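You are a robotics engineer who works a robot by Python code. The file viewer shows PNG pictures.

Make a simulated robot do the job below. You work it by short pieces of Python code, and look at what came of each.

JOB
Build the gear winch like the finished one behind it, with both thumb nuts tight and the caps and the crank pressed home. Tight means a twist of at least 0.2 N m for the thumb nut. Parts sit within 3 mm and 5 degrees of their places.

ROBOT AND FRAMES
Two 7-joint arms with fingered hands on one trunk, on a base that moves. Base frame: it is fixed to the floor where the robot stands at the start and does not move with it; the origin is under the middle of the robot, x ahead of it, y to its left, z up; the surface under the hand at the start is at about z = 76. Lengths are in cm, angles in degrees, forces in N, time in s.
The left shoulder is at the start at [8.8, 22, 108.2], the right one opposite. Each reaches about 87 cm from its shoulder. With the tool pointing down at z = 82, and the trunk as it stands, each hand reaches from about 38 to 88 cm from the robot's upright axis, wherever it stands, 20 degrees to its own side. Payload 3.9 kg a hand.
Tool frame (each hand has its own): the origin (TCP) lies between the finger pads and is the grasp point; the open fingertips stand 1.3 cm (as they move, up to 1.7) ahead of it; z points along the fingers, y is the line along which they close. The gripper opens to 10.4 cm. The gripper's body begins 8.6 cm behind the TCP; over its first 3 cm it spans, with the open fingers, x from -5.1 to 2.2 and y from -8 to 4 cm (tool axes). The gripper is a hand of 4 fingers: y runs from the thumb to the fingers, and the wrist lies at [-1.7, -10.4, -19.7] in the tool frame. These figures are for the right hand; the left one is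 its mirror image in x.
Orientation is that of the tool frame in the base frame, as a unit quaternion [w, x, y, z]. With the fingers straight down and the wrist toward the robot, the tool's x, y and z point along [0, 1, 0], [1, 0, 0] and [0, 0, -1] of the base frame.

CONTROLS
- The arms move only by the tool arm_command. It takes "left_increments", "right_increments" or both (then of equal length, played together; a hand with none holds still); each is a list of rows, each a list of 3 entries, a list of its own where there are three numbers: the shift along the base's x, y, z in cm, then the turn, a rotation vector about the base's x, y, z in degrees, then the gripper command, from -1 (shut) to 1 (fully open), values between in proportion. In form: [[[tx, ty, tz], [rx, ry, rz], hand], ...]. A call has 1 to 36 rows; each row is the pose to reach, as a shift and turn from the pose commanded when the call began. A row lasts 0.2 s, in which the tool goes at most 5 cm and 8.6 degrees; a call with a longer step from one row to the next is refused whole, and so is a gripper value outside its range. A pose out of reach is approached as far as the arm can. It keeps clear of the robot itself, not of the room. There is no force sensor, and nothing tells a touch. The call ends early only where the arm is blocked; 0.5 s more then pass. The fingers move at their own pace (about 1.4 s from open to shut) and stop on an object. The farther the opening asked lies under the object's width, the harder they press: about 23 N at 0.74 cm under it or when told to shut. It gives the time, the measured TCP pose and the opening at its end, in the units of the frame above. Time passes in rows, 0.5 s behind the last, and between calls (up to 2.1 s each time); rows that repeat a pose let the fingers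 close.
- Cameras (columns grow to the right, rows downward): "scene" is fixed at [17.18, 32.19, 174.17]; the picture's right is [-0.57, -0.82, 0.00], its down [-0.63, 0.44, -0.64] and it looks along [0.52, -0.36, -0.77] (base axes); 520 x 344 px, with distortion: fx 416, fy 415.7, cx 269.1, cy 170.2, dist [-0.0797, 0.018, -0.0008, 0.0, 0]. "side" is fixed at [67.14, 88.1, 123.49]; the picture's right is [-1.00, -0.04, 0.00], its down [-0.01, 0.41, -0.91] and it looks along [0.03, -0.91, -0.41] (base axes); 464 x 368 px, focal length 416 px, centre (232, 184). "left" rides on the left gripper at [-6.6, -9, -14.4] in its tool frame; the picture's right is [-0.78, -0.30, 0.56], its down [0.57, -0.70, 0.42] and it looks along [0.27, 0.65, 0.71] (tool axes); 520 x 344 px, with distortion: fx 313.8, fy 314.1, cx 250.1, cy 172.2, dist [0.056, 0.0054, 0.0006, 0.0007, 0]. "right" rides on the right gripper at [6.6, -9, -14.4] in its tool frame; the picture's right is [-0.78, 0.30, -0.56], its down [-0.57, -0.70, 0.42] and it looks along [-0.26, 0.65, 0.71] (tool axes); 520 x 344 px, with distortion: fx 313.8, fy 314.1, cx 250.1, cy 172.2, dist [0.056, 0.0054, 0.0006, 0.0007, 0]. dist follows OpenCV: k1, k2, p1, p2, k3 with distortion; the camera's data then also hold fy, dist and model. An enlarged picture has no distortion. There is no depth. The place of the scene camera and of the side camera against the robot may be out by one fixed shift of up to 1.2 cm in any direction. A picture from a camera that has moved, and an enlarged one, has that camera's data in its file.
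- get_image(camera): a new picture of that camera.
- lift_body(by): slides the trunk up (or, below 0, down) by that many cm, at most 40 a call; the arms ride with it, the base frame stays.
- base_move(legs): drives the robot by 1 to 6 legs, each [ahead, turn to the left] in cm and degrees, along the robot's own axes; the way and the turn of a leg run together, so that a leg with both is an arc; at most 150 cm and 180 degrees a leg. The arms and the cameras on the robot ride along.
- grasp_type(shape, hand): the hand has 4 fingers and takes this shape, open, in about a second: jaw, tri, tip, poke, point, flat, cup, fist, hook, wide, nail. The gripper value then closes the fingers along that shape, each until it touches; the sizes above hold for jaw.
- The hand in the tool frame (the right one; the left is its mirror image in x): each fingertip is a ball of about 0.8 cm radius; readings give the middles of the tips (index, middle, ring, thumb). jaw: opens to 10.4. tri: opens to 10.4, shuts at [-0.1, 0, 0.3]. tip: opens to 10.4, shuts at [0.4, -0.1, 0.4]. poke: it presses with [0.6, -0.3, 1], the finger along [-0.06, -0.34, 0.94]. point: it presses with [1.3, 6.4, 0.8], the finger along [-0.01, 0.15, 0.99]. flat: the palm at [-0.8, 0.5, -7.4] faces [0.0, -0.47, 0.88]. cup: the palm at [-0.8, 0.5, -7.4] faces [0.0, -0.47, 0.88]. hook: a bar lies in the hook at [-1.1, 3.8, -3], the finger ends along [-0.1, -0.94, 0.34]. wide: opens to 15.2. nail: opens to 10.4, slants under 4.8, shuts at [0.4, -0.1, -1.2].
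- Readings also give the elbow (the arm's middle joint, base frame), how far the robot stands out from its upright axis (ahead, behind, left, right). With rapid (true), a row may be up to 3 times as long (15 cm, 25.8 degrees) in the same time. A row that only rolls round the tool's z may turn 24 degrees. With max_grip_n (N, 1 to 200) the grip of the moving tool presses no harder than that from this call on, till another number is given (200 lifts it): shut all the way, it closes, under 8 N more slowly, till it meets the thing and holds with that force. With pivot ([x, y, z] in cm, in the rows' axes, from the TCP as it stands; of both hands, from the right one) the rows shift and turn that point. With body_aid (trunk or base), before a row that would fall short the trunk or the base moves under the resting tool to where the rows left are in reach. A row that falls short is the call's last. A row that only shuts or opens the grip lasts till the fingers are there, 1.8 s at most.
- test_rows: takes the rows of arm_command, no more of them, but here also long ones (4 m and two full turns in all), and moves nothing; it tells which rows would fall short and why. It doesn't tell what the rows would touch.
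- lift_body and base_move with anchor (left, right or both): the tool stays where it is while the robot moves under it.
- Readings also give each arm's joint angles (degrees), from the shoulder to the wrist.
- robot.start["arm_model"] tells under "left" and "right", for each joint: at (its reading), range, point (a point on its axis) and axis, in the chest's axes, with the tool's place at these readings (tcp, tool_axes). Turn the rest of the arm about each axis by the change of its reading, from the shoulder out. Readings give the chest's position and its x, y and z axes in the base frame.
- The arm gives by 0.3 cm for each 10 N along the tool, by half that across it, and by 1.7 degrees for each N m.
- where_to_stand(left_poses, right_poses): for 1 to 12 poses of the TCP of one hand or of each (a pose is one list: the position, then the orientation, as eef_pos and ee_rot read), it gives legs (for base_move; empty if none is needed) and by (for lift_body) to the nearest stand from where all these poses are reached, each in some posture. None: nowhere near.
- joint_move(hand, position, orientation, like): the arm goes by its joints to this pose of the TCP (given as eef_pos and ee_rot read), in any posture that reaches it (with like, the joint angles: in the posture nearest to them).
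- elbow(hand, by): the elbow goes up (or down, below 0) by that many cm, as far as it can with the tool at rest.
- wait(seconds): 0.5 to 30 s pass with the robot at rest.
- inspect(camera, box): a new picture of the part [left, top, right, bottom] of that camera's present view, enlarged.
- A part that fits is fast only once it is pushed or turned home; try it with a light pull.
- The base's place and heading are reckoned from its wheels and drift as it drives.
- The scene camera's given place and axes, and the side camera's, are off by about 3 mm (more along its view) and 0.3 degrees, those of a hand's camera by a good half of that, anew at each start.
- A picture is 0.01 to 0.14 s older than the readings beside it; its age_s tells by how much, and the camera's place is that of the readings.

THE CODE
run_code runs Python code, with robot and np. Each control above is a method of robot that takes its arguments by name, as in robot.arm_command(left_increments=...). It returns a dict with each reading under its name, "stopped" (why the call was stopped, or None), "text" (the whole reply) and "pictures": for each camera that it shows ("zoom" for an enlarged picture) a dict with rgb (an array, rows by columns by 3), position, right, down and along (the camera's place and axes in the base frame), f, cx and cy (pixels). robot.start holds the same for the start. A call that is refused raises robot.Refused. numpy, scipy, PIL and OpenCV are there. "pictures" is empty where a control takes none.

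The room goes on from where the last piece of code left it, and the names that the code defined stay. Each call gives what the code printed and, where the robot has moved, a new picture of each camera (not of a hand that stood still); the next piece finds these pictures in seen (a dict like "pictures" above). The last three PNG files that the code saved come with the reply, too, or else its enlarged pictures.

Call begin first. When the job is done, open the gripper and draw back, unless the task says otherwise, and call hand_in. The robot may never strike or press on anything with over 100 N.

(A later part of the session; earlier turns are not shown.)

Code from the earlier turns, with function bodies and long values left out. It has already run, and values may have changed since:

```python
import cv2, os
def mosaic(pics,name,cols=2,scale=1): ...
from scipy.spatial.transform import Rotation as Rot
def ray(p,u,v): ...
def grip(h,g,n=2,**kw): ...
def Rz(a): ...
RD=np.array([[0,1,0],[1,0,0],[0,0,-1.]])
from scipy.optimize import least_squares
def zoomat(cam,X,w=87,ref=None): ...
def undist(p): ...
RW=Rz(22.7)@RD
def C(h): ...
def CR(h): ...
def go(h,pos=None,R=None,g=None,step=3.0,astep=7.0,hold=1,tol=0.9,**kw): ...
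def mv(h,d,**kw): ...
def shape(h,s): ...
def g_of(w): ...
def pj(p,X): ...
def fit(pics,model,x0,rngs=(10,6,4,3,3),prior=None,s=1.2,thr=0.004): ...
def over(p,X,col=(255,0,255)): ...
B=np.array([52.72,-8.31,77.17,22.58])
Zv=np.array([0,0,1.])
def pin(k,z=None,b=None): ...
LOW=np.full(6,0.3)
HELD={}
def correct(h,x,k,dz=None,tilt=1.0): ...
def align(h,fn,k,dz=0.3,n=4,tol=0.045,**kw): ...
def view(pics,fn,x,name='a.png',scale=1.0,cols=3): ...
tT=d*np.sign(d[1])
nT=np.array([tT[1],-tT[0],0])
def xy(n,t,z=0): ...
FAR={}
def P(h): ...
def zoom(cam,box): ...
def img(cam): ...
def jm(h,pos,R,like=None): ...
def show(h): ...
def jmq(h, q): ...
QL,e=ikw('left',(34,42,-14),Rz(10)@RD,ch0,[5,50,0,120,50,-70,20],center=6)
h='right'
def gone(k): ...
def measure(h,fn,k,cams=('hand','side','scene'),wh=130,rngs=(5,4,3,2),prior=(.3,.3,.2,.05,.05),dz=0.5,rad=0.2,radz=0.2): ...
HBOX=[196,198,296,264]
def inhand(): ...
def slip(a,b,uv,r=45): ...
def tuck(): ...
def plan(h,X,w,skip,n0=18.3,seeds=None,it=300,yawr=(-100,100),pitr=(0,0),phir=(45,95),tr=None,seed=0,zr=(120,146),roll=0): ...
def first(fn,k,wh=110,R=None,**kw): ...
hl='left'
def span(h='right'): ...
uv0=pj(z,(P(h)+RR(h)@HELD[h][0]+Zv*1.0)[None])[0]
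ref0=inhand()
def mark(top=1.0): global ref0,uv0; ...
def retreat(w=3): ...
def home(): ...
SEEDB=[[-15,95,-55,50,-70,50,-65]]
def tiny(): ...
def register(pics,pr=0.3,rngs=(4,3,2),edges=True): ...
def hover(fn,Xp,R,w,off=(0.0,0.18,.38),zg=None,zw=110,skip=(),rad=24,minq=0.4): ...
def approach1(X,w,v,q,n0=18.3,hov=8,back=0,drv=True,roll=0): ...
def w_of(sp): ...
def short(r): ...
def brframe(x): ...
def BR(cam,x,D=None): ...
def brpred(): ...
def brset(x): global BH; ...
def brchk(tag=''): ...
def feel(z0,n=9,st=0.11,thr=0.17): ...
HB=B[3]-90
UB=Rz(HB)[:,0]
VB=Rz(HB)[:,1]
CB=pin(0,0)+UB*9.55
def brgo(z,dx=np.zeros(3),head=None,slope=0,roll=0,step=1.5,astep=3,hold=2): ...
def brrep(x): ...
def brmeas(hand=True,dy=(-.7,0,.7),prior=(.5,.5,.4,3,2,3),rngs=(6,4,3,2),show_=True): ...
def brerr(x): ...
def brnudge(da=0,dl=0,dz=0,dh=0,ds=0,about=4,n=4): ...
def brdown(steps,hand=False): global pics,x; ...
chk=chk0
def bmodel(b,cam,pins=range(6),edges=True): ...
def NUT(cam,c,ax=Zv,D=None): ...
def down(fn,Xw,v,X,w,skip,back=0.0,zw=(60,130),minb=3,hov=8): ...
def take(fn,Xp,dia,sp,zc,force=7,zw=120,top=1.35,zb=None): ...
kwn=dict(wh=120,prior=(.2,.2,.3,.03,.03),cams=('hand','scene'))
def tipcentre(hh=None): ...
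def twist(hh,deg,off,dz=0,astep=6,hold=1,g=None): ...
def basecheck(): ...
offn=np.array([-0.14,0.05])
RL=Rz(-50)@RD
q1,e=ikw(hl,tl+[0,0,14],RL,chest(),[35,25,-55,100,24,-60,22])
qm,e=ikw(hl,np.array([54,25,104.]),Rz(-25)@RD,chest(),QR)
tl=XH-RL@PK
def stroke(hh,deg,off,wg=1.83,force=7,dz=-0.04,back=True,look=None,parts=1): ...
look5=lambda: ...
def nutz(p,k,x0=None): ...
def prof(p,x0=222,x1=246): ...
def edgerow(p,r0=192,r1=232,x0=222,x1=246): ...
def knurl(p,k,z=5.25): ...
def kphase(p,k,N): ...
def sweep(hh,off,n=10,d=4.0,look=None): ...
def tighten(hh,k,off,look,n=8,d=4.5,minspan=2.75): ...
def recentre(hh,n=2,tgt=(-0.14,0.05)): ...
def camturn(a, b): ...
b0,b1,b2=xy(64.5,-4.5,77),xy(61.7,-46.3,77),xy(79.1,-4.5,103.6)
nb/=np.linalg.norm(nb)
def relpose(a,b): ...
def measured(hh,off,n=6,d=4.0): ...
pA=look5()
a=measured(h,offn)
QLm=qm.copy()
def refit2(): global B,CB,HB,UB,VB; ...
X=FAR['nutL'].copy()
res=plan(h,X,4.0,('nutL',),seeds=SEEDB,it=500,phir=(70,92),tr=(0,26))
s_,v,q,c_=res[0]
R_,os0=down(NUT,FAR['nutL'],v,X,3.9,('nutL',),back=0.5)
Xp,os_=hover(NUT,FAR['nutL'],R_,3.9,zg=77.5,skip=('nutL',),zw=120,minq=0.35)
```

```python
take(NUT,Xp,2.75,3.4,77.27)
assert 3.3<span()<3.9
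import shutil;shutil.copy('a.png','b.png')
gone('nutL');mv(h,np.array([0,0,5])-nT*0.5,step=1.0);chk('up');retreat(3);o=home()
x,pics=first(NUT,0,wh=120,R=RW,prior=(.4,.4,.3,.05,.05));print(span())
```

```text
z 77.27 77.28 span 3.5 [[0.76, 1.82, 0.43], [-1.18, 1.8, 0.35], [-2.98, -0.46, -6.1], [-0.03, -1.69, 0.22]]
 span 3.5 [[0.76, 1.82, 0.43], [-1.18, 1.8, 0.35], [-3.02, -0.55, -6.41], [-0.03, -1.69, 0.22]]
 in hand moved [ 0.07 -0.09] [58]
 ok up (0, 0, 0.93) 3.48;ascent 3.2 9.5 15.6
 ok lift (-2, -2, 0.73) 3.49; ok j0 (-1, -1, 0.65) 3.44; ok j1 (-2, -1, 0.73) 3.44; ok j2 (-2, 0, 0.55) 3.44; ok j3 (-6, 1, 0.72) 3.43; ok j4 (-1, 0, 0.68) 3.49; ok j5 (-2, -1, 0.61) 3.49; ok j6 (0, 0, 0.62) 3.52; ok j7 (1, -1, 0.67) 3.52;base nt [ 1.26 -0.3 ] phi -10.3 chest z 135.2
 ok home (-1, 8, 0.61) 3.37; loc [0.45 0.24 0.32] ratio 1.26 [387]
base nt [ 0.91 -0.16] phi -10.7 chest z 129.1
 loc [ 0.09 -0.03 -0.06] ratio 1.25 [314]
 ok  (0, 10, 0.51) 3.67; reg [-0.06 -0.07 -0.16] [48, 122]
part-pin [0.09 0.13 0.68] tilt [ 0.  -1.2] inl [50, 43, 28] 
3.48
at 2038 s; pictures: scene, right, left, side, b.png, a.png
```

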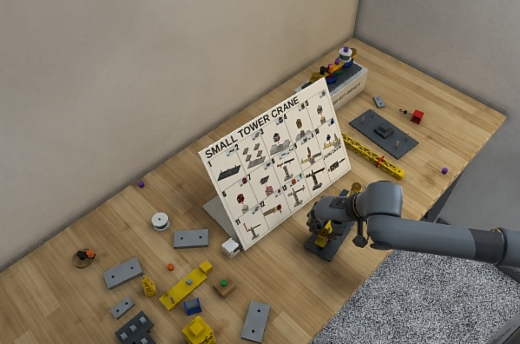

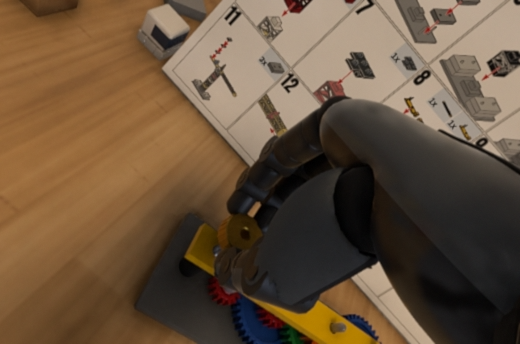

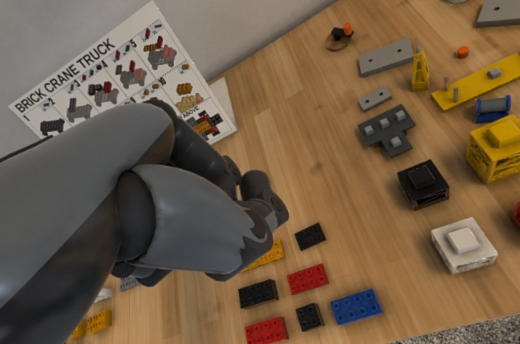

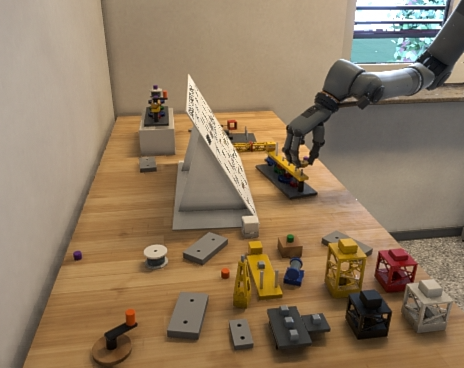

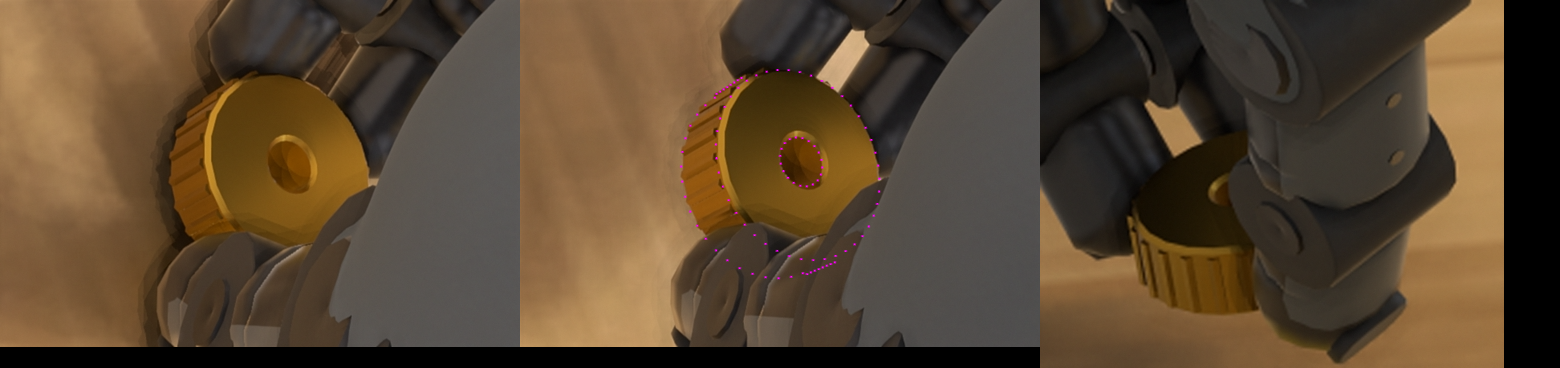

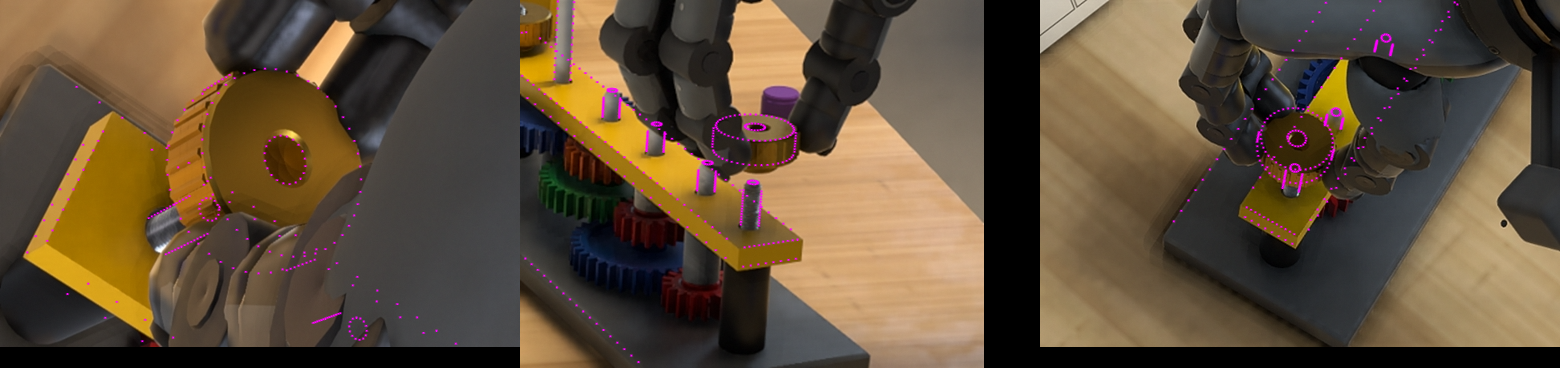

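```python
Rn=Rz(52)@CR(h);go(h,pin(0)+Zv*0.7-Rn@HELD[h][0],Rn,step=1.0,astep=5,hold=2);show(h)
x,pics=measure(h,NUT,0,wh=120,rad=0.45,radz=0.3,prior=(.3,.3,.2,.04,.04));correct(h,x,0,0.35,tilt=0.6)
x,pics=align(h,NUT,0,wh=120,prior=(.3,.3,.2,.03,.03),tol=0.07,n=4);view(pics,NUT,x)
assert np.hypot(*(x[:2]-pin(0)[:2]))<0.11
mark(1.35)
for i in range(8):
    d=0.25 if x[2]-pin(0)[2]>-0.8 else 0.15
    mv(h,[0,0,-d],step=0.1,hold=2);sl=slip(ref0,inhand(),uv0,r=55);print(round(C(h)[2],2),'lag',round(P(h)[2]-C(h)[2],2),sl,span(),end=' ')
    x,pics=measure(h,NUT,0,**kwn)
    if (np.hypot(sl[0],sl[1])>7 and sl[2]>0.3) or P(h)[2]-C(h)[2]>0.25 or x[2]-pin(0)[2]<-1.22: break
view(pics,NUT,x,name='b.png')
```

```text
right [52.78 -8.88 85.41] nt [ 50.2  -18.56] open 1.97 J [28, 44, -47, 100, 69, -54, -33]
 reg [([-0.14, -0.22, 0.32], [41, 145]), ([-0.0, 0.01, -0.06], [0]), ([0.08, -0.07, -0.01], [0])]
part-pin [ 0.05 -0.05  0.46] tilt [2.3 0.5] inl [58, 15, 54] 
part-pin [-0.07 -0.11  0.43] tilt [0.6 0.9] inl [50, 18, 50] 
part-pin [0.06 0.03 0.3 ] tilt [-0.1  0.5] inl [47, 24, 52] 
84.87 lag -0.09 (0, 0, 0.97) 3.48  reg [([-0.11, -0.31, 0.2], [45, 138]), ([0.08, -0.07, -0.01], [0])]
part-pin [ 0.08  0.16 -0.02] tilt [ 0.3 -0.2] inl [52, 45] 
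84.62 lag 0.05 (3, -6, 0.86) 3.5 part-pin [ 0.12  0.14 -0.12] tilt [-2.1  2.3] inl [46, 48] 
84.37 lag 0.13 (8, -10, 0.71) 3.59 part-pin [ 0.11  0.09 -0.08] tilt [-2.9  3.9] inl [44, 56]
at 2046 s; pictures: scene, right, side, a.png, b.png
```

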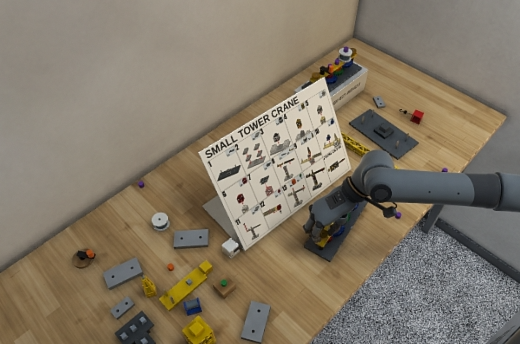

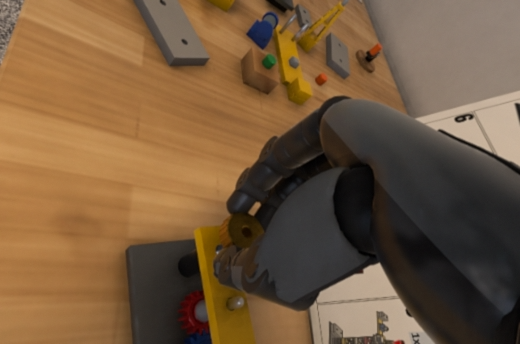

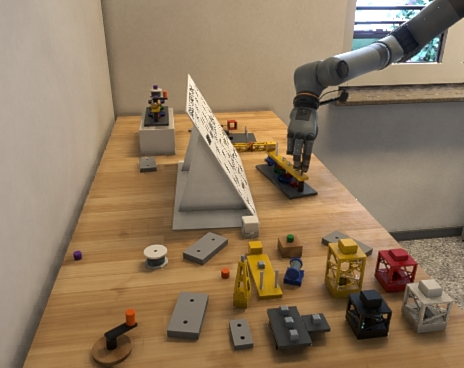

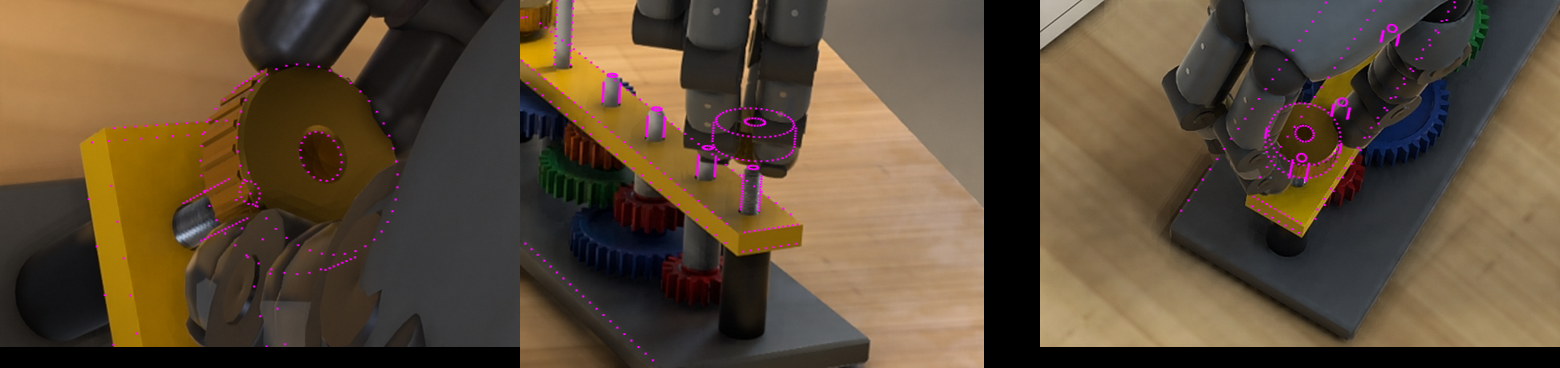

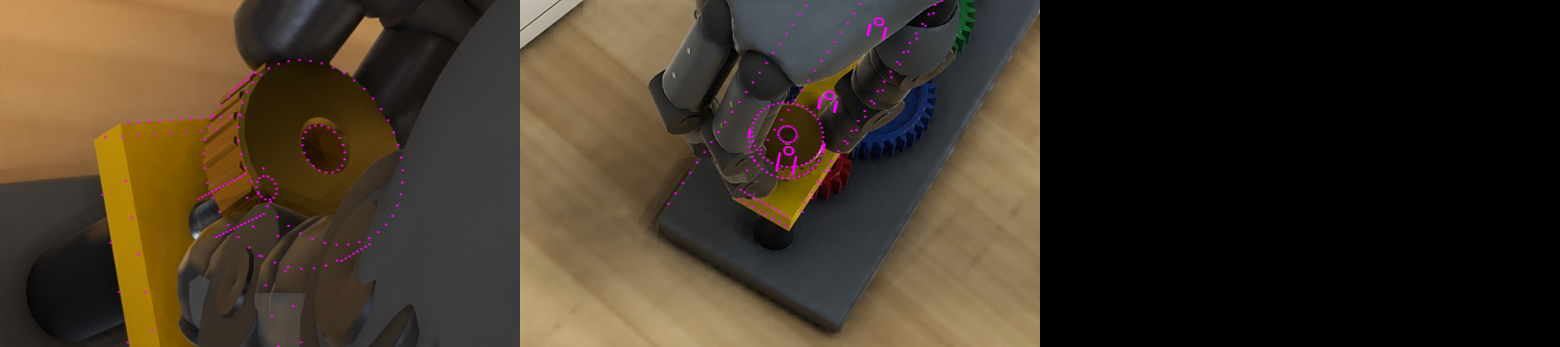

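```python
mv(h,[0,0,0.8],step=0.3,hold=1);x,pics=measure(h,NUT,0,**kwn)
Rn=Rz(-45)@CR(h);go(h,pin(0)+Zv*0.6-Rn@HELD[h][0],Rn,step=1.0,astep=5,hold=2)
x,pics=measure(h,NUT,0,wh=120,rad=0.45,radz=0.3,prior=(.3,.3,.2,.04,.04));correct(h,x,0,0.35,tilt=0.8)
x,pics=align(h,NUT,0,wh=120,prior=(.3,.3,.2,.03,.03),tol=0.06,n=4);view(pics,NUT,x)
```

```text
reg [([-0.13, -0.34, 0.21], [33, 140]), ([0.08, -0.07, -0.01], [0])]
part-pin [0.09 0.03 0.51] tilt [1.4 3.6] inl [48, 48] 
part-pin [-0.26  0.02  0.76] tilt [4.6 0.9] inl [46, 61, 52] 
part-pin [-0.04 -0.07  0.25] tilt [-0.6 -0.7] inl [43, 49, 46] 
part-pin [ 0.07 -0.11  0.31] tilt [-0.2  4. ] inl [50, 44, 44] 
part-pin [-0.02  0.14  0.24] tilt [ 0.8 -1.3] inl [42, 51, 60] 
part-pin [ 0.01 -0.05  0.33] tilt [ 0.2 -2. ] inl [47, 53, 57]
at 2054 s; pictures: scene, right, side, a.png
```

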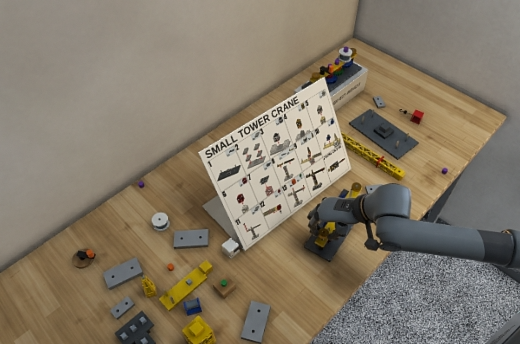

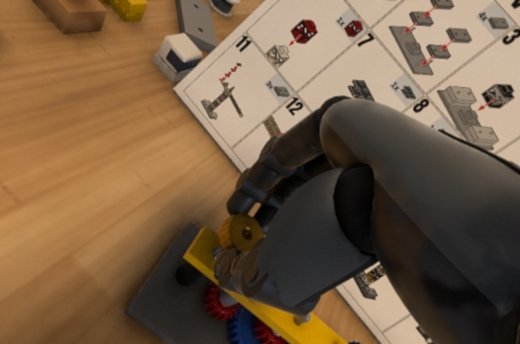

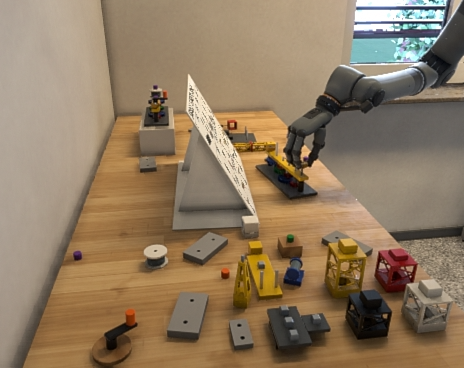

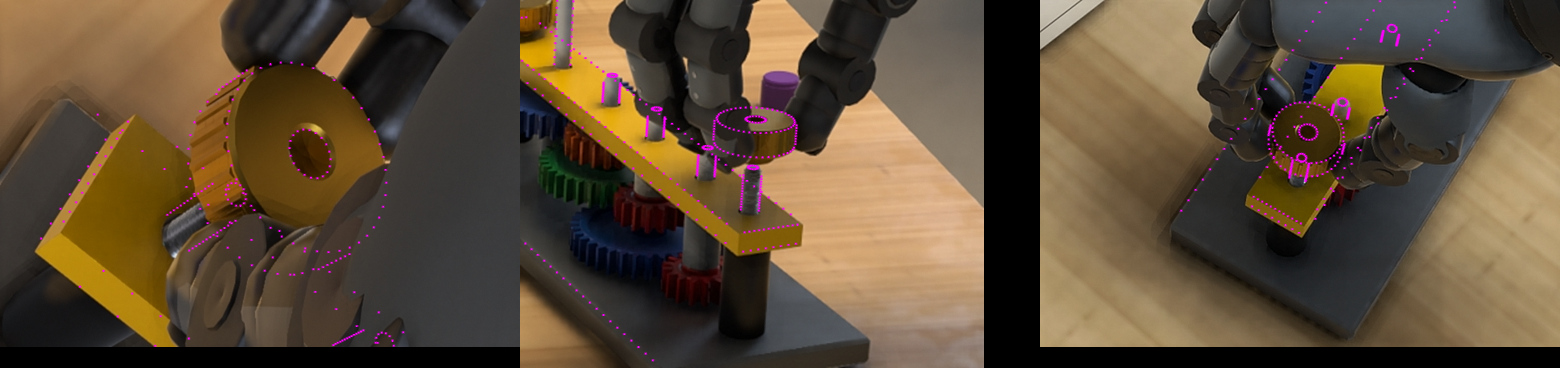

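```python
kwf=dict(cams=('side','scene'),prior=(.2,.2,.3,.03,.03))
x,pics=measure(h,NUT,0,**kwf);e=x[:3]-pin(0);mv(h,[-0.6*e[0],-0.6*e[1],-0.15],step=0.05,hold=2);x,pics=measure(h,NUT,0,**kwf)
mark(1.35)
if np.hypot(*(x[:2]-pin(0)[:2]))<0.09:
  for i in range(9):
    d=0.2 if x[2]-pin(0)[2]>-0.9 else 0.12
    mv(h,[0,0,-d],step=0.07,hold=2);sl=slip(ref0,inhand(),uv0,r=55);print(round(C(h)[2],2),'lag',round(P(h)[2]-C(h)[2],2),sl,span(),end=' ')
    x,pics=measure(h,NUT,0,**kwf)
    if (np.hypot(sl[0],sl[1])>7 and sl[2]>0.3) or P(h)[2]-C(h)[2]>0.25 or x[2]-pin(0)[2]<-1.22: break
mosaic([over(p,NUT(p['position'],x[:3],np.r_[x[3:],1])[0]) for p in pics]+[zoom(h,HBOX)],'a.png',cols=3)
```

```text
part-pin [0.01 0.04 0.37] tilt [-0.  -3.5] inl [58, 59] 
part-pin [0.03 0.08 0.23] tilt [ 0.1 -2.3] inl [59, 65] 
84.59 lag -0.04 (-1, 0, 0.96) 3.54 part-pin [-0.05 -0.    0.06] tilt [ 0.  -1.8] inl [48, 64] 
84.39 lag 0.05 (4, 0, 0.82) 3.53 part-pin [-0.06  0.08 -0.06] tilt [ 2.2 -1.3] inl [36, 71] 
84.19 lag -0.05 (3, 1, 0.88) 3.53 part-pin [-0.08 -0.01 -0.36] tilt [ 1.7 -2. ] inl [47, 71] 
83.99 lag 0.12 (2, 1, 0.86) 3.53 part-pin [-0.04  0.05 -0.53] tilt [ 2.2 -2.1] inl [47, 67] 
83.79 lag -0.04 (-2, 4, 0.89) 3.58 part-pin [-0.05  0.04 -0.78] tilt [ 0.7 -2. ] inl [55, 59] 
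83.59 lag -0.17 (-1, 2, 0.72) 3.59 part-pin [-0.03  0.04 -1.03] tilt [ 0.8 -1.6] inl [44, 63] 
83.47 lag -0.05 (-1, 2, 0.74) 3.59 part-pin [-0.03  0.04 -1.02] tilt [ 0.9 -1. ] inl [43, 64] 
83.35 lag -0.02 (1, 1, 0.6) 3.46 part-pin [-0.04 -0.04 -1.21] tilt [ 0.1 -1.2] inl [46, 69] 
83.23 lag 0.06 (4, 0, 0.62) 3.46 part-pin [-0.02 -0.04 -1.21] tilt [-0.6 -1. ] inl [50, 67]
at 2065 s; pictures: scene, right, side, a.png
```

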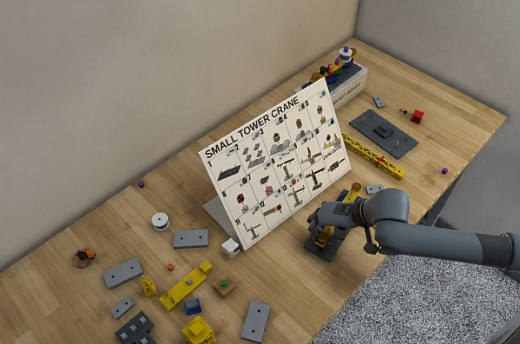

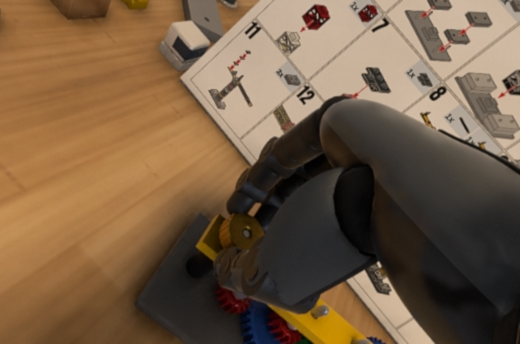

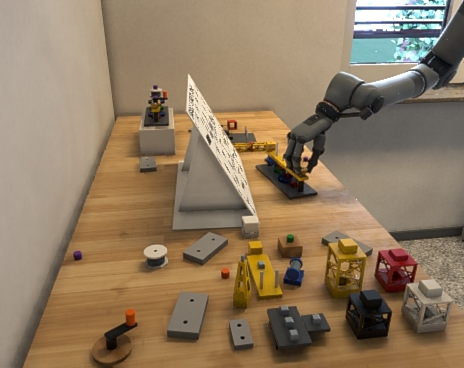

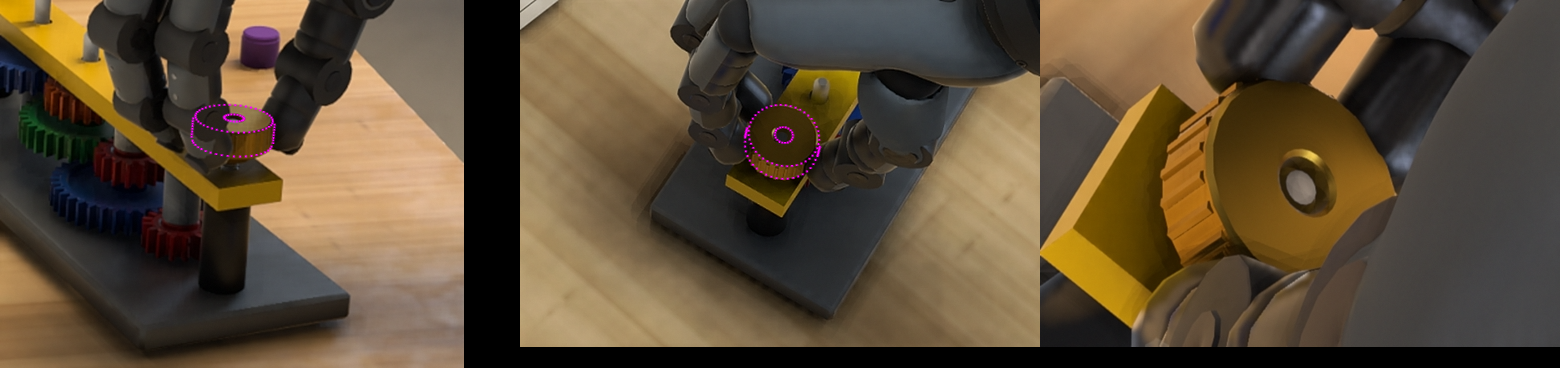

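```python
look0=lambda:zoomat('side',pin(0),30)
mv(h,[0,0,-0.05],hold=1);twist(h,-30,offn,-0.02);grip(h,g_of(3.3),4);N0=[look0()]
print(np.degrees(Rot.from_matrix(CR(h)@RW.T).as_rotvec()),C(h))
piv=C(h)+CR(h)@np.r_[offn,0.4];Rn=Rz(B[3]+15)@RD;go(h,piv-Rn@np.r_[offn,0.4],Rn,astep=5,hold=1);recentre(h,3)
twist(h,39,offn,0,astep=8)
for i in range(3):
    o=stroke(h,79,offn,look=look0,dz=-0.02,force=5);N0.append(o[2]);print(edgerow(o[2],195,240),basecheck())
mosaic(o[:2]+[N0[0],N0[-1]],'a.png',cols=2)
```

```text
[  1.59  -5.95 -23.17] [52.76 -8.7  83.16]
 centre err [0.07 0.07] 3.46
 lag deg [0.14] [ 0.05 -0.03  0.05] span 3.6 [-0.04  0.07]
211.7 (array([ 0.01, -0.03, -0.01]), [173, 73])
 lag deg [-0.02] [ 0.12  0.12 -0.09] span 3.54 [-0.05  0.11]
212.6 (array([ 0.02, -0.03, -0.03]), [177, 75])
 lag deg [-0.18] [ 0.01  0.11 -0.09] span 3.6 [-0.03  0.09]
213.9 (array([ 0.01, -0.03, -0.  ]), [172, 75])
at 2102 s; pictures: scene, right, side, a.png
```

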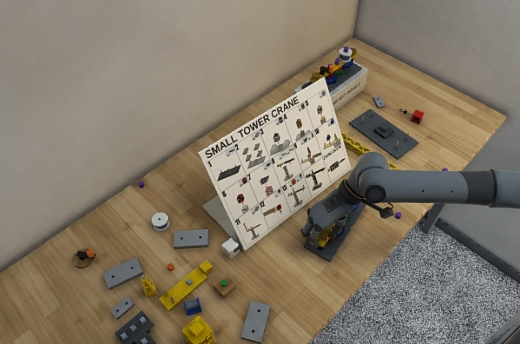

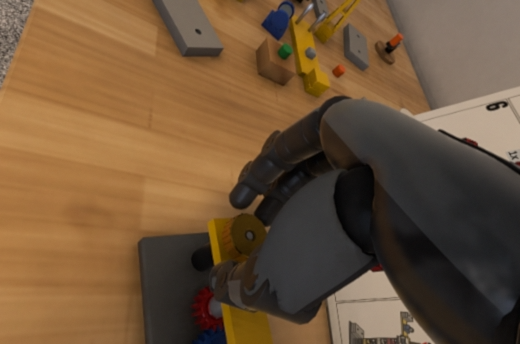

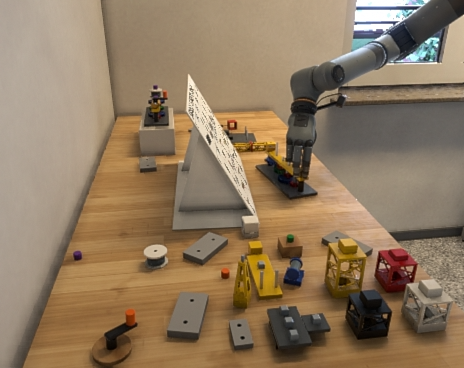

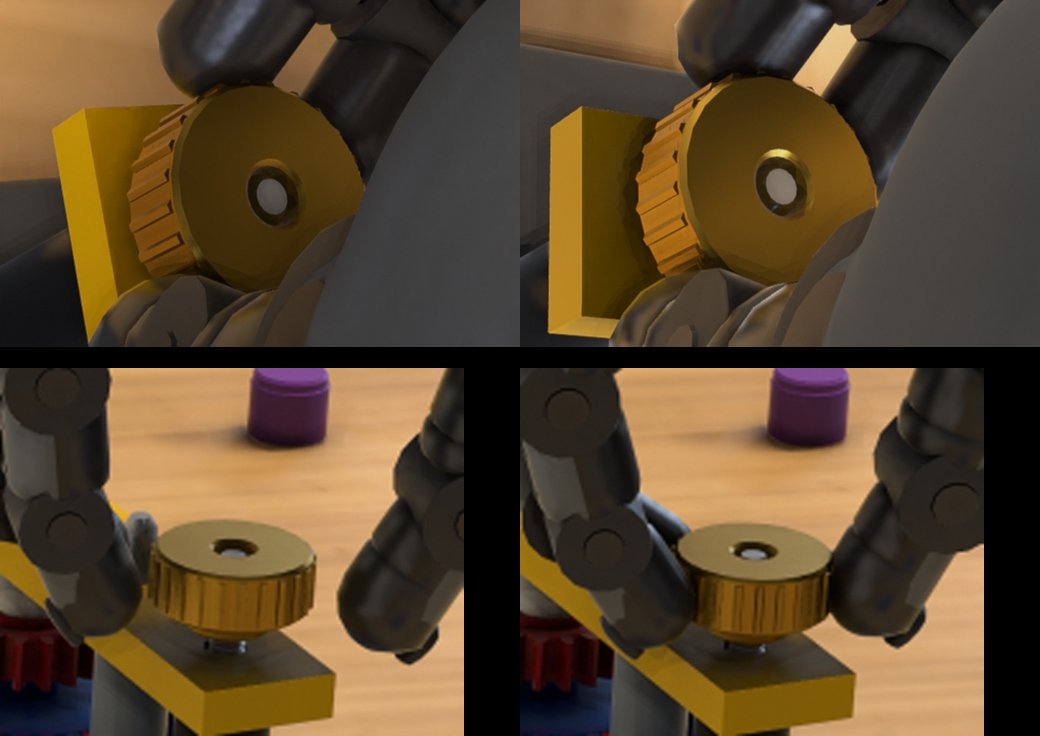

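```python
E0=[edgerow(p,195,240) for p in N0]
for i in range(19):
    o=stroke(h,79,offn,look=look0,dz=-0.012 if i<8 else 0,force=5);N0.append(o[2]);E0.append(edgerow(o[2],int(E0[-1])-4,int(E0[-1])+6));bc=basecheck()[0] if i%3==2 or i>12 else np.zeros(3);print(E0[-1],bc)
    if E0[-1]-E0[-2]<0.45 or abs(bc[2])>0.6: break
show(h);mosaic(o[:2]+[N0[-3],N0[-1]],'a.png',cols=2)
```

```text
lag deg [-0.18] [ 0.06  0.16 -0.02] span 3.56 [-0.2   0.08]
214.8 [0. 0. 0.]
 lag deg [-0.11] [ 0.01  0.15 -0.05] span 3.62 [-0.07  0.07]
216.1 [0. 0. 0.]
 lag deg [-0.18] [ 0.14  0.18 -0.07] span 3.54 [-0.11  0.05]
216.8 [ 0.01 -0.02  0.02]
 lag deg [0.05] [-0.01  0.14  0.05] span 3.58 [-0.2   0.03]
217.9 [0. 0. 0.]
 lag deg [0.05] [ 0.08  0.08 -0.06] span 3.69 [-0.09  0.03]
219.2 [0. 0. 0.]
 lag deg [-0.43] [ 0.08  0.13 -0.03] span 3.65 [-0.13  0.03]
220.1 [-0.   -0.02  0.05]
 lag deg [-0.43] [0.1  0.26 0.06] span 3.58 [-0.39  0.05]
221.5 [0. 0. 0.]
 lag deg [-0.59] [0.13 0.1  0.06] span 3.5 [-0.1   0.01]
222.5 [0. 0. 0.]
 lag deg [0.14] [0.1  0.17 0.03] span 3.66 [-0.07  0.07]
223.9 [ 0.01 -0.04  0.02]
 lag deg [-0.02] [ 0.08  0.21 -0.05] span 3.57 [-0.08  0.05]
224.8 [0. 0. 0.]
 lag deg [-0.27] [ 0.16  0.14 -0.07] span 3.52 [-0.16  0.08]
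226.0 [0. 0. 0.]
 lag deg [-0.34] [-0.04  0.14 -0.1 ] span 3.57 [-0.23  0.1 ]
227.1 [ 0.   -0.04  0.04]
 lag deg [-0.02] [0.   0.19 0.03] span 3.54 [-0.17  0.08]
228.3 [0. 0. 0.]
 lag deg [-0.34] [0.15 0.09 0.02] span 3.63 [-0.04 -0.01]
229.5 [ 0.   -0.04  0.04]
 lag deg [-0.43] [ 0.08  0.15 -0.01] span 3.58 [-0.06  0.1 ]
230.6 [ 0.01 -0.04  0.04]
 lag deg [-0.27] [ 0.16  0.06 -0.  ] span 3.58 [-0.12  0.  ]
231.5 [ 0.   -0.03  0.05]
 lag deg [-0.43] [ 0.12 -0.05 -0.07] span 3.52 [-0.07  0.06]
231.8 [ 0.01 -0.04  0.03]
right [52.74 -8.89 83.01] nt [ 50.16 -18.56] open 3.25 J [70, 53, -104, 98, 99, -17, -30]
at 2257 s; pictures: scene, side, a.png
```

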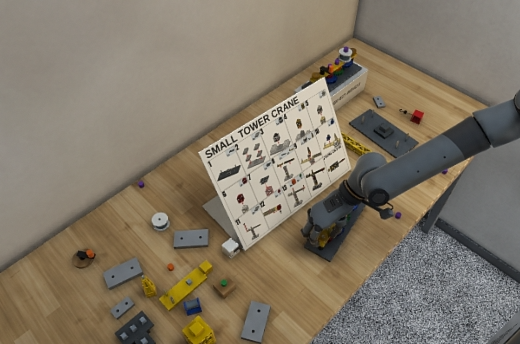

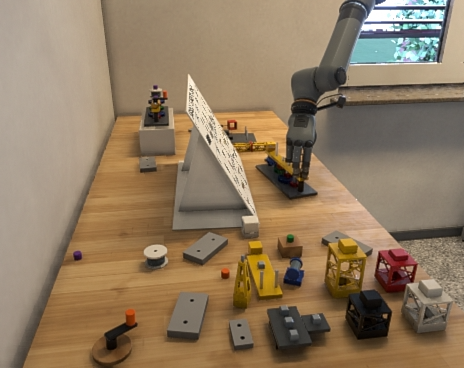

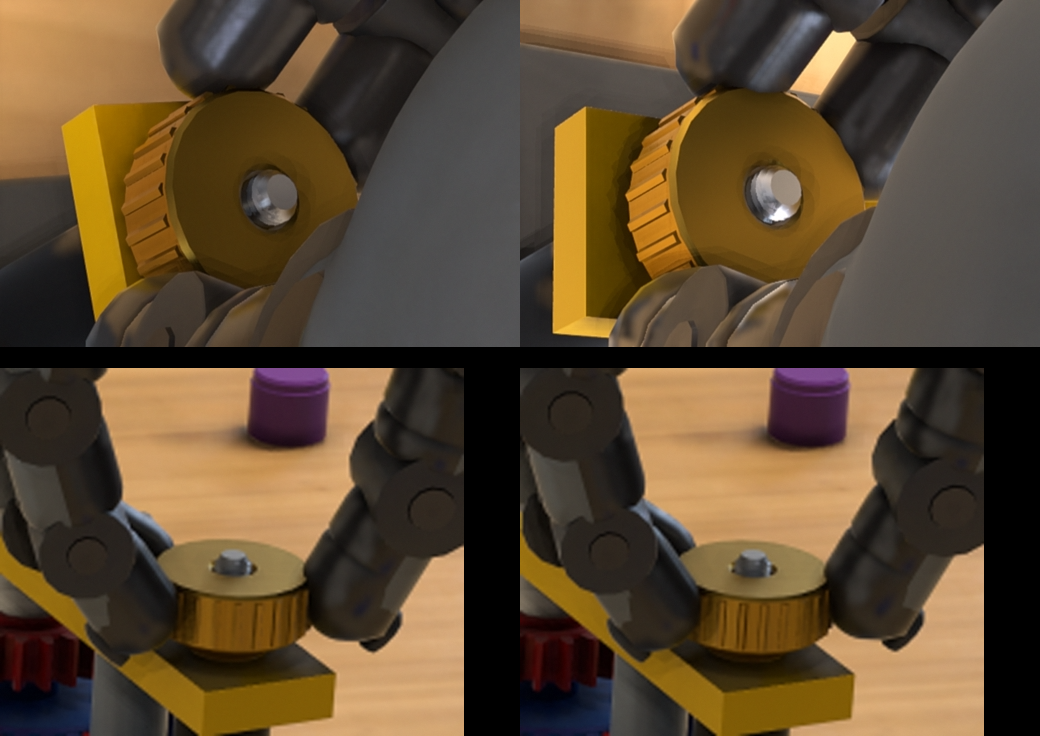

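```python
twist(h,-50,offn,0,astep=8);pN=C(h).copy();RN=CR(h).copy()
go(h,pN+[0,0,9],step=1.5);jm(h,pN+[0,0,9],RN,[19,44,-48,105,16,-54,46]);show(h);go(h,np.r_[pN[:2],82.75],RN,step=1.0,hold=2);recentre(h,3);twist(h,-14,offn,0,astep=8)
def postphase(p,k):
    # knurl phase about the nut's own middle, wherever the winch has slid
    y,q_=nutz(p,k,4.4);q=dict(p);q['position']=p['position']-VB*y[1];return round(float(kphase(q,k,24)[0]),1),y.round(2)
def measured(hh,off,n=6,d=4.0,maxturn=2.5):
    twist(hh,n*d+6,off,0,astep=8);twist(hh,-6,off,0,astep=1.4);_,A=sweep(hh,off,n,d,lambda:undist(img(hh)))
    twist(hh,n*d+6,off,0,astep=8);twist(hh,-6,off,0,astep=1.4);grip(hh,-1,6,max_grip_n=200);m=0
    for i in range(n):
        l,b=sweep(hh,off,1,d,lambda:undist(img(hh)));r=relpose(A[i],b[0]);m+=1;bc=basecheck()[0];print(i,'read',l.round(2),'cam rot',r[0][:3].round(2),'shift',r[0][3:].round(2),r[1],round(r[2],2),'span',span(hh),'base',bc)
        if span(hh)<2.9 or abs(bc[2])>maxturn: break
    grip(hh,g_of(3.3),5);r=relpose(A[m-1],undist(img(hh)));print('released',r[0].round(2),r[1:])
    if m<n: twist(hh,-(n-m)*d,off,0,astep=8)
    return A[-1]
pA=look0();a=measured(h,offn);pB=look0();print(postphase(pA,0),postphase(pB,0));mosaic([a,pA,pB],'a.png',cols=3)
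```

```text
right [52.76 -8.72 91.91] nt [ 50.21 -18.4 ] open 3.26 J [19, 42, -46, 117, 22, -64, 36]
 centre err [0.04 0.1 ] 3.54
 centre err [-0.06 -0.03] 3.81
0 read [0.07] cam rot [-0.04 -0.21  0.12] shift [ 0.05  0.04 -0.01] 102 0.06 span 3.25 base [ 0.02 -0.05 -0.02]
1 read [0.35] cam rot [-0.02 -0.42  0.2 ] shift [-0.    0.08  0.03] 101 0.04 span 3.29 base [ 0.01 -0.03  0.02]
2 read [0.27] cam rot [0.12 0.13 0.24] shift [0.   0.13 0.04] 107 0.06 span 3.27 base [-0.01  0.07  0.09]
3 read [0.6] cam rot [-0.1  -0.46  0.14] shift [0.03 0.12 0.07] 124 0.04 span 3.06 base [-0.05  0.04  0.27]
4 read [0.7] cam rot [-0.12 -0.69  0.51] shift [0.04 0.16 0.13] 138 0.07 span 3.07 base [-0.03  0.04  0.18]
5 read [0.32] cam rot [ 0.3  -0.1   0.45] shift [0.01 0.24 0.14] 152 0.04 span 2.91 base [-0.04  0.04  0.16]
released [ 0.24 -0.01 -0.04  0.02 -0.04  0.06] (152, np.float64(0.03986363874452081))
(3.4, array([ 4.39, -0.  ])) (-5.6, array([ 4.39, -0.  ]))
at 2293 s; pictures: scene, right, side, a.png
```

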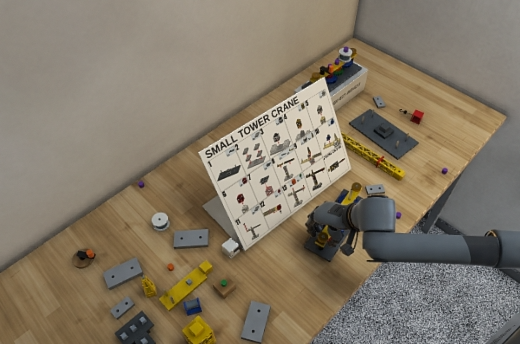

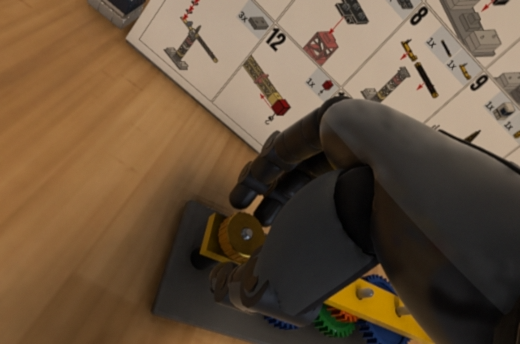

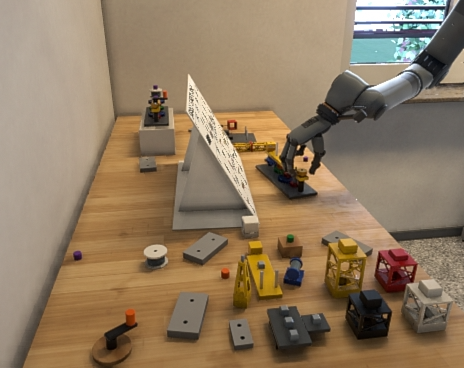

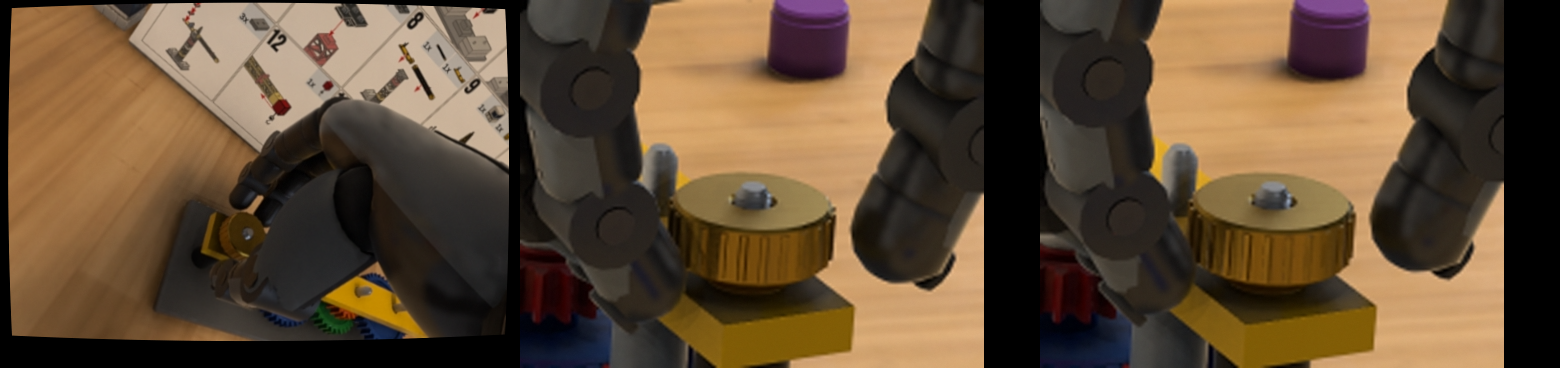

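```python
for i in range(3):
    pA=pB;a=measured(h,offn);pB=look0();f0,f1=postphase(pA,0),postphase(pB,0);print('PHASE',f0,f1)
    if abs((f1[0]-f0[0]+7.5)%15-7.5)<1.2: break
mosaic([pA,pB,zoom(h,HBOX)],'a.png',cols=3)
```

```text
0 read [0.14] cam rot [-0.03 -0.11  0.16] shift [-0.    0.08 -0.04] 97 0.11 span 3.29 base [-0.02 -0.    0.14]
1 read [0.03] cam rot [-0.01 -0.18 -0.02] shift [-0.02  0.14 -0.02] 104 0.04 span 3.25 base [-0.04  0.02  0.24]
2 read [0.27] cam rot [-0.09 -0.06  0.11] shift [ 0.03  0.1  -0.03] 107 0.03 span 3.19 base [-0.03  0.02  0.19]
3 read [0.28] cam rot [-0.41 -0.19  0.11] shift [ 0.01  0.18 -0.03] 127 0.04 span 3.06 base [-0.03  0.02  0.16]
4 read [0.54] cam rot [-0.18 -0.35  0.47] shift [0.   0.19 0.06] 140 0.11 span 3.06 base [-0.    0.05  0.04]
5 read [0.65] cam rot [ 0.3  -0.07  0.8 ] shift [-0.02  0.25  0.05] 140 0.04 span 2.89 base [-0.    0.    0.05]
released [ 0.11  0.13  0.12 -0.02 -0.08 -0.05] (140, np.float64(0.05500685185192822))
PHASE (-5.6, array([ 4.39, -0.  ])) (-7.0, array([4.39, 0.  ]))
0 read [0.07] cam rot [ 0.14 -0.04 -0.16] shift [ 0.02  0.03 -0.02] 98 0.02 span 3.42 base [ 0.   -0.03  0.07]
1 read [0.19] cam rot [ 0.09  0.08 -0.07] shift [ 0.08 -0.04  0.05] 99 0.04 span 3.36 base [-0.02 -0.01  0.12]
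2 read [0.27] cam rot [0.07 0.   0.17] shift [-0.09  0.09  0.05] 112 0.05 span 3.26 base [-0.   -0.    0.08]
3 read [0.36] cam rot [ 0.21 -0.29  0.23] shift [0.05 0.08 0.14] 136 0.07 span 2.6 base [ 0.05  0.06 -0.16]
released [ 0.17 -0.18  0.18  0.05  0.07  0.11] (136, np.float64(0.04038249081244771))
PHASE (-7.0, array([4.39, 0.  ])) (6.6, array([4.39, 0.02]))
0 read [-0.02] cam rot [ 0.19 -0.37 -0.24] shift [-0.05  0.07  0.  ] 96 0.04 span 3.15 base [ 0.04 -0.03 -0.08]
1 read [0.19] cam rot [ 0.3  -0.47  0.1 ] shift [-0.04  0.09 -0.12] 101 0.13 span 3.21 base [ 0.03 -0.01 -0.06]
2 read [0.35] cam rot [ 0.2  -0.21  0.05] shift [-0.06  0.08 -0.02] 109 0.04 span 3.21 base [ 0.02  0.02 -0.02]
3 read [0.44] cam rot [ 0.15 -0.23  0.34] shift [-0.03  0.12  0.09] 126 0.06 span 2.98 base [ 0.03  0.01 -0.09]
4 read [0.54] cam rot [ 0.11 -0.35  0.39] shift [-0.04  0.14  0.05] 140 0.06 span 2.98 base [ 0.04  0.05 -0.13]
5 read [0.65] cam rot [ 0.14 -0.56  0.53] shift [-0.01  0.22  0.13] 147 0.07 span 2.99 base [ 0.05  0.05 -0.18]
released [-0.01 -0.25 -0.15 -0.03 -0.01  0.01] (147, np.float64(0.07964183014131976))
PHASE (6.6, array([4.39, 0.02])) (3.8, array([4.39, 0.03]))
at 2356 s; pictures: scene, side, a.png
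```

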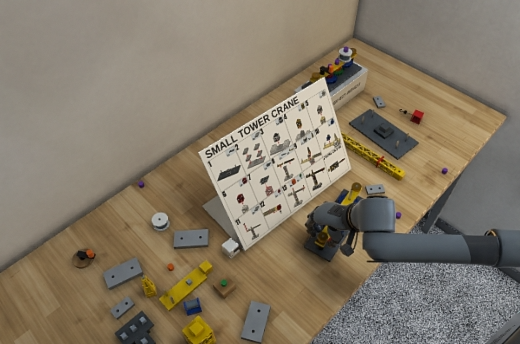

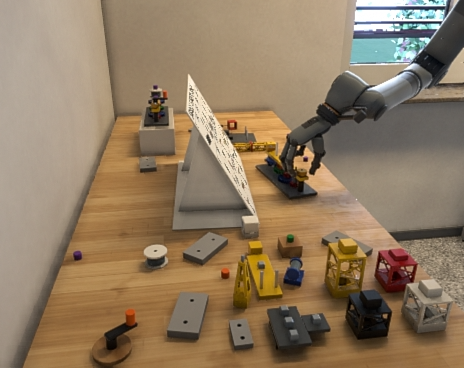

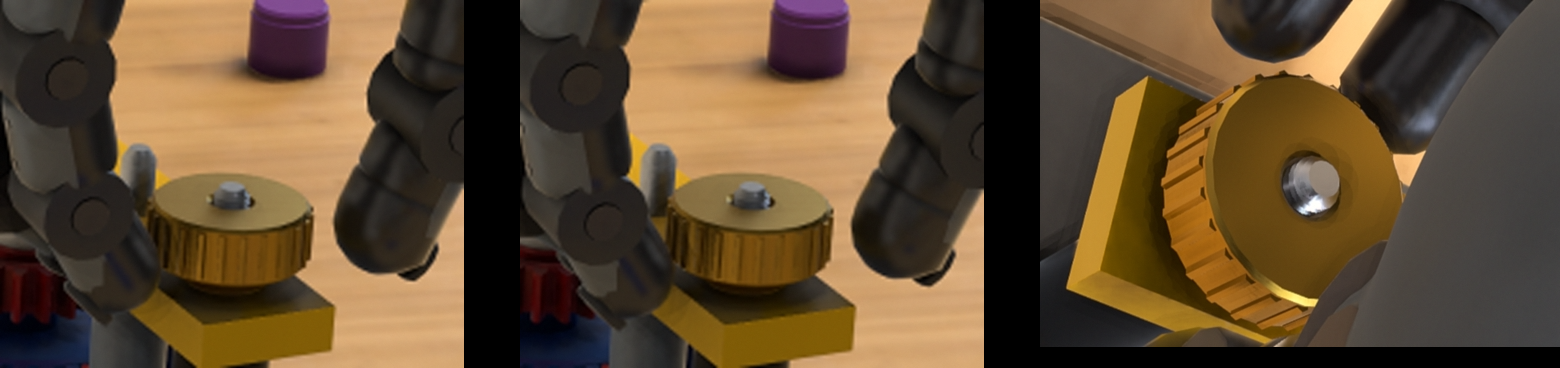

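```python
twist(h,12,offn,0,astep=8);recentre(h,2);twist(h,-14,offn,0,astep=8)
pA=look0();a=measured(h,offn,n=9,d=4.0);pB=look0();print('PHASE',postphase(pA,0),postphase(pB,0))
mosaic([pA,pB,zoom(h,HBOX)],'a.png',cols=3)
```

```text
centre err [0.04 0.03] 3.64
0 read [0.06] cam rot [ 0.25 -0.12  0.19] shift [-0.01 -0.    0.12] 70 0.06 span 3.42 base [0.01 0.   0.01]
1 read [0.47] cam rot [ 0.22 -0.03  0.11] shift [-0.09  0.08  0.04] 93 0.04 span 3.33 base [ 0.02 -0.01 -0.01]
2 read [0.04] cam rot [ 0.28 -0.16 -0.24] shift [ 0.05 -0.07  0.02] 94 0.07 span 3.12 base [-0.01  0.01  0.08]
3 read [0.42] cam rot [ 0.04 -0.36  0.7 ] shift [ 0.11 -0.12  0.08] 104 0.06 span 3.0 base [0.   0.01 0.08]
4 read [0.06] cam rot [ 0.27 -0.1   0.18] shift [ 0.01 -0.08  0.01] 106 0.03 span 2.75 base [-0.03  0.04  0.18]
released [0.18 0.01 0.07 0.01 0.04 0.04] (106, np.float64(0.030995694543278773))
PHASE (4.0, array([4.39, 0.03])) (-6.1, array([4.38, 0.03]))
at 2386 s; pictures: scene, side, a.png
```

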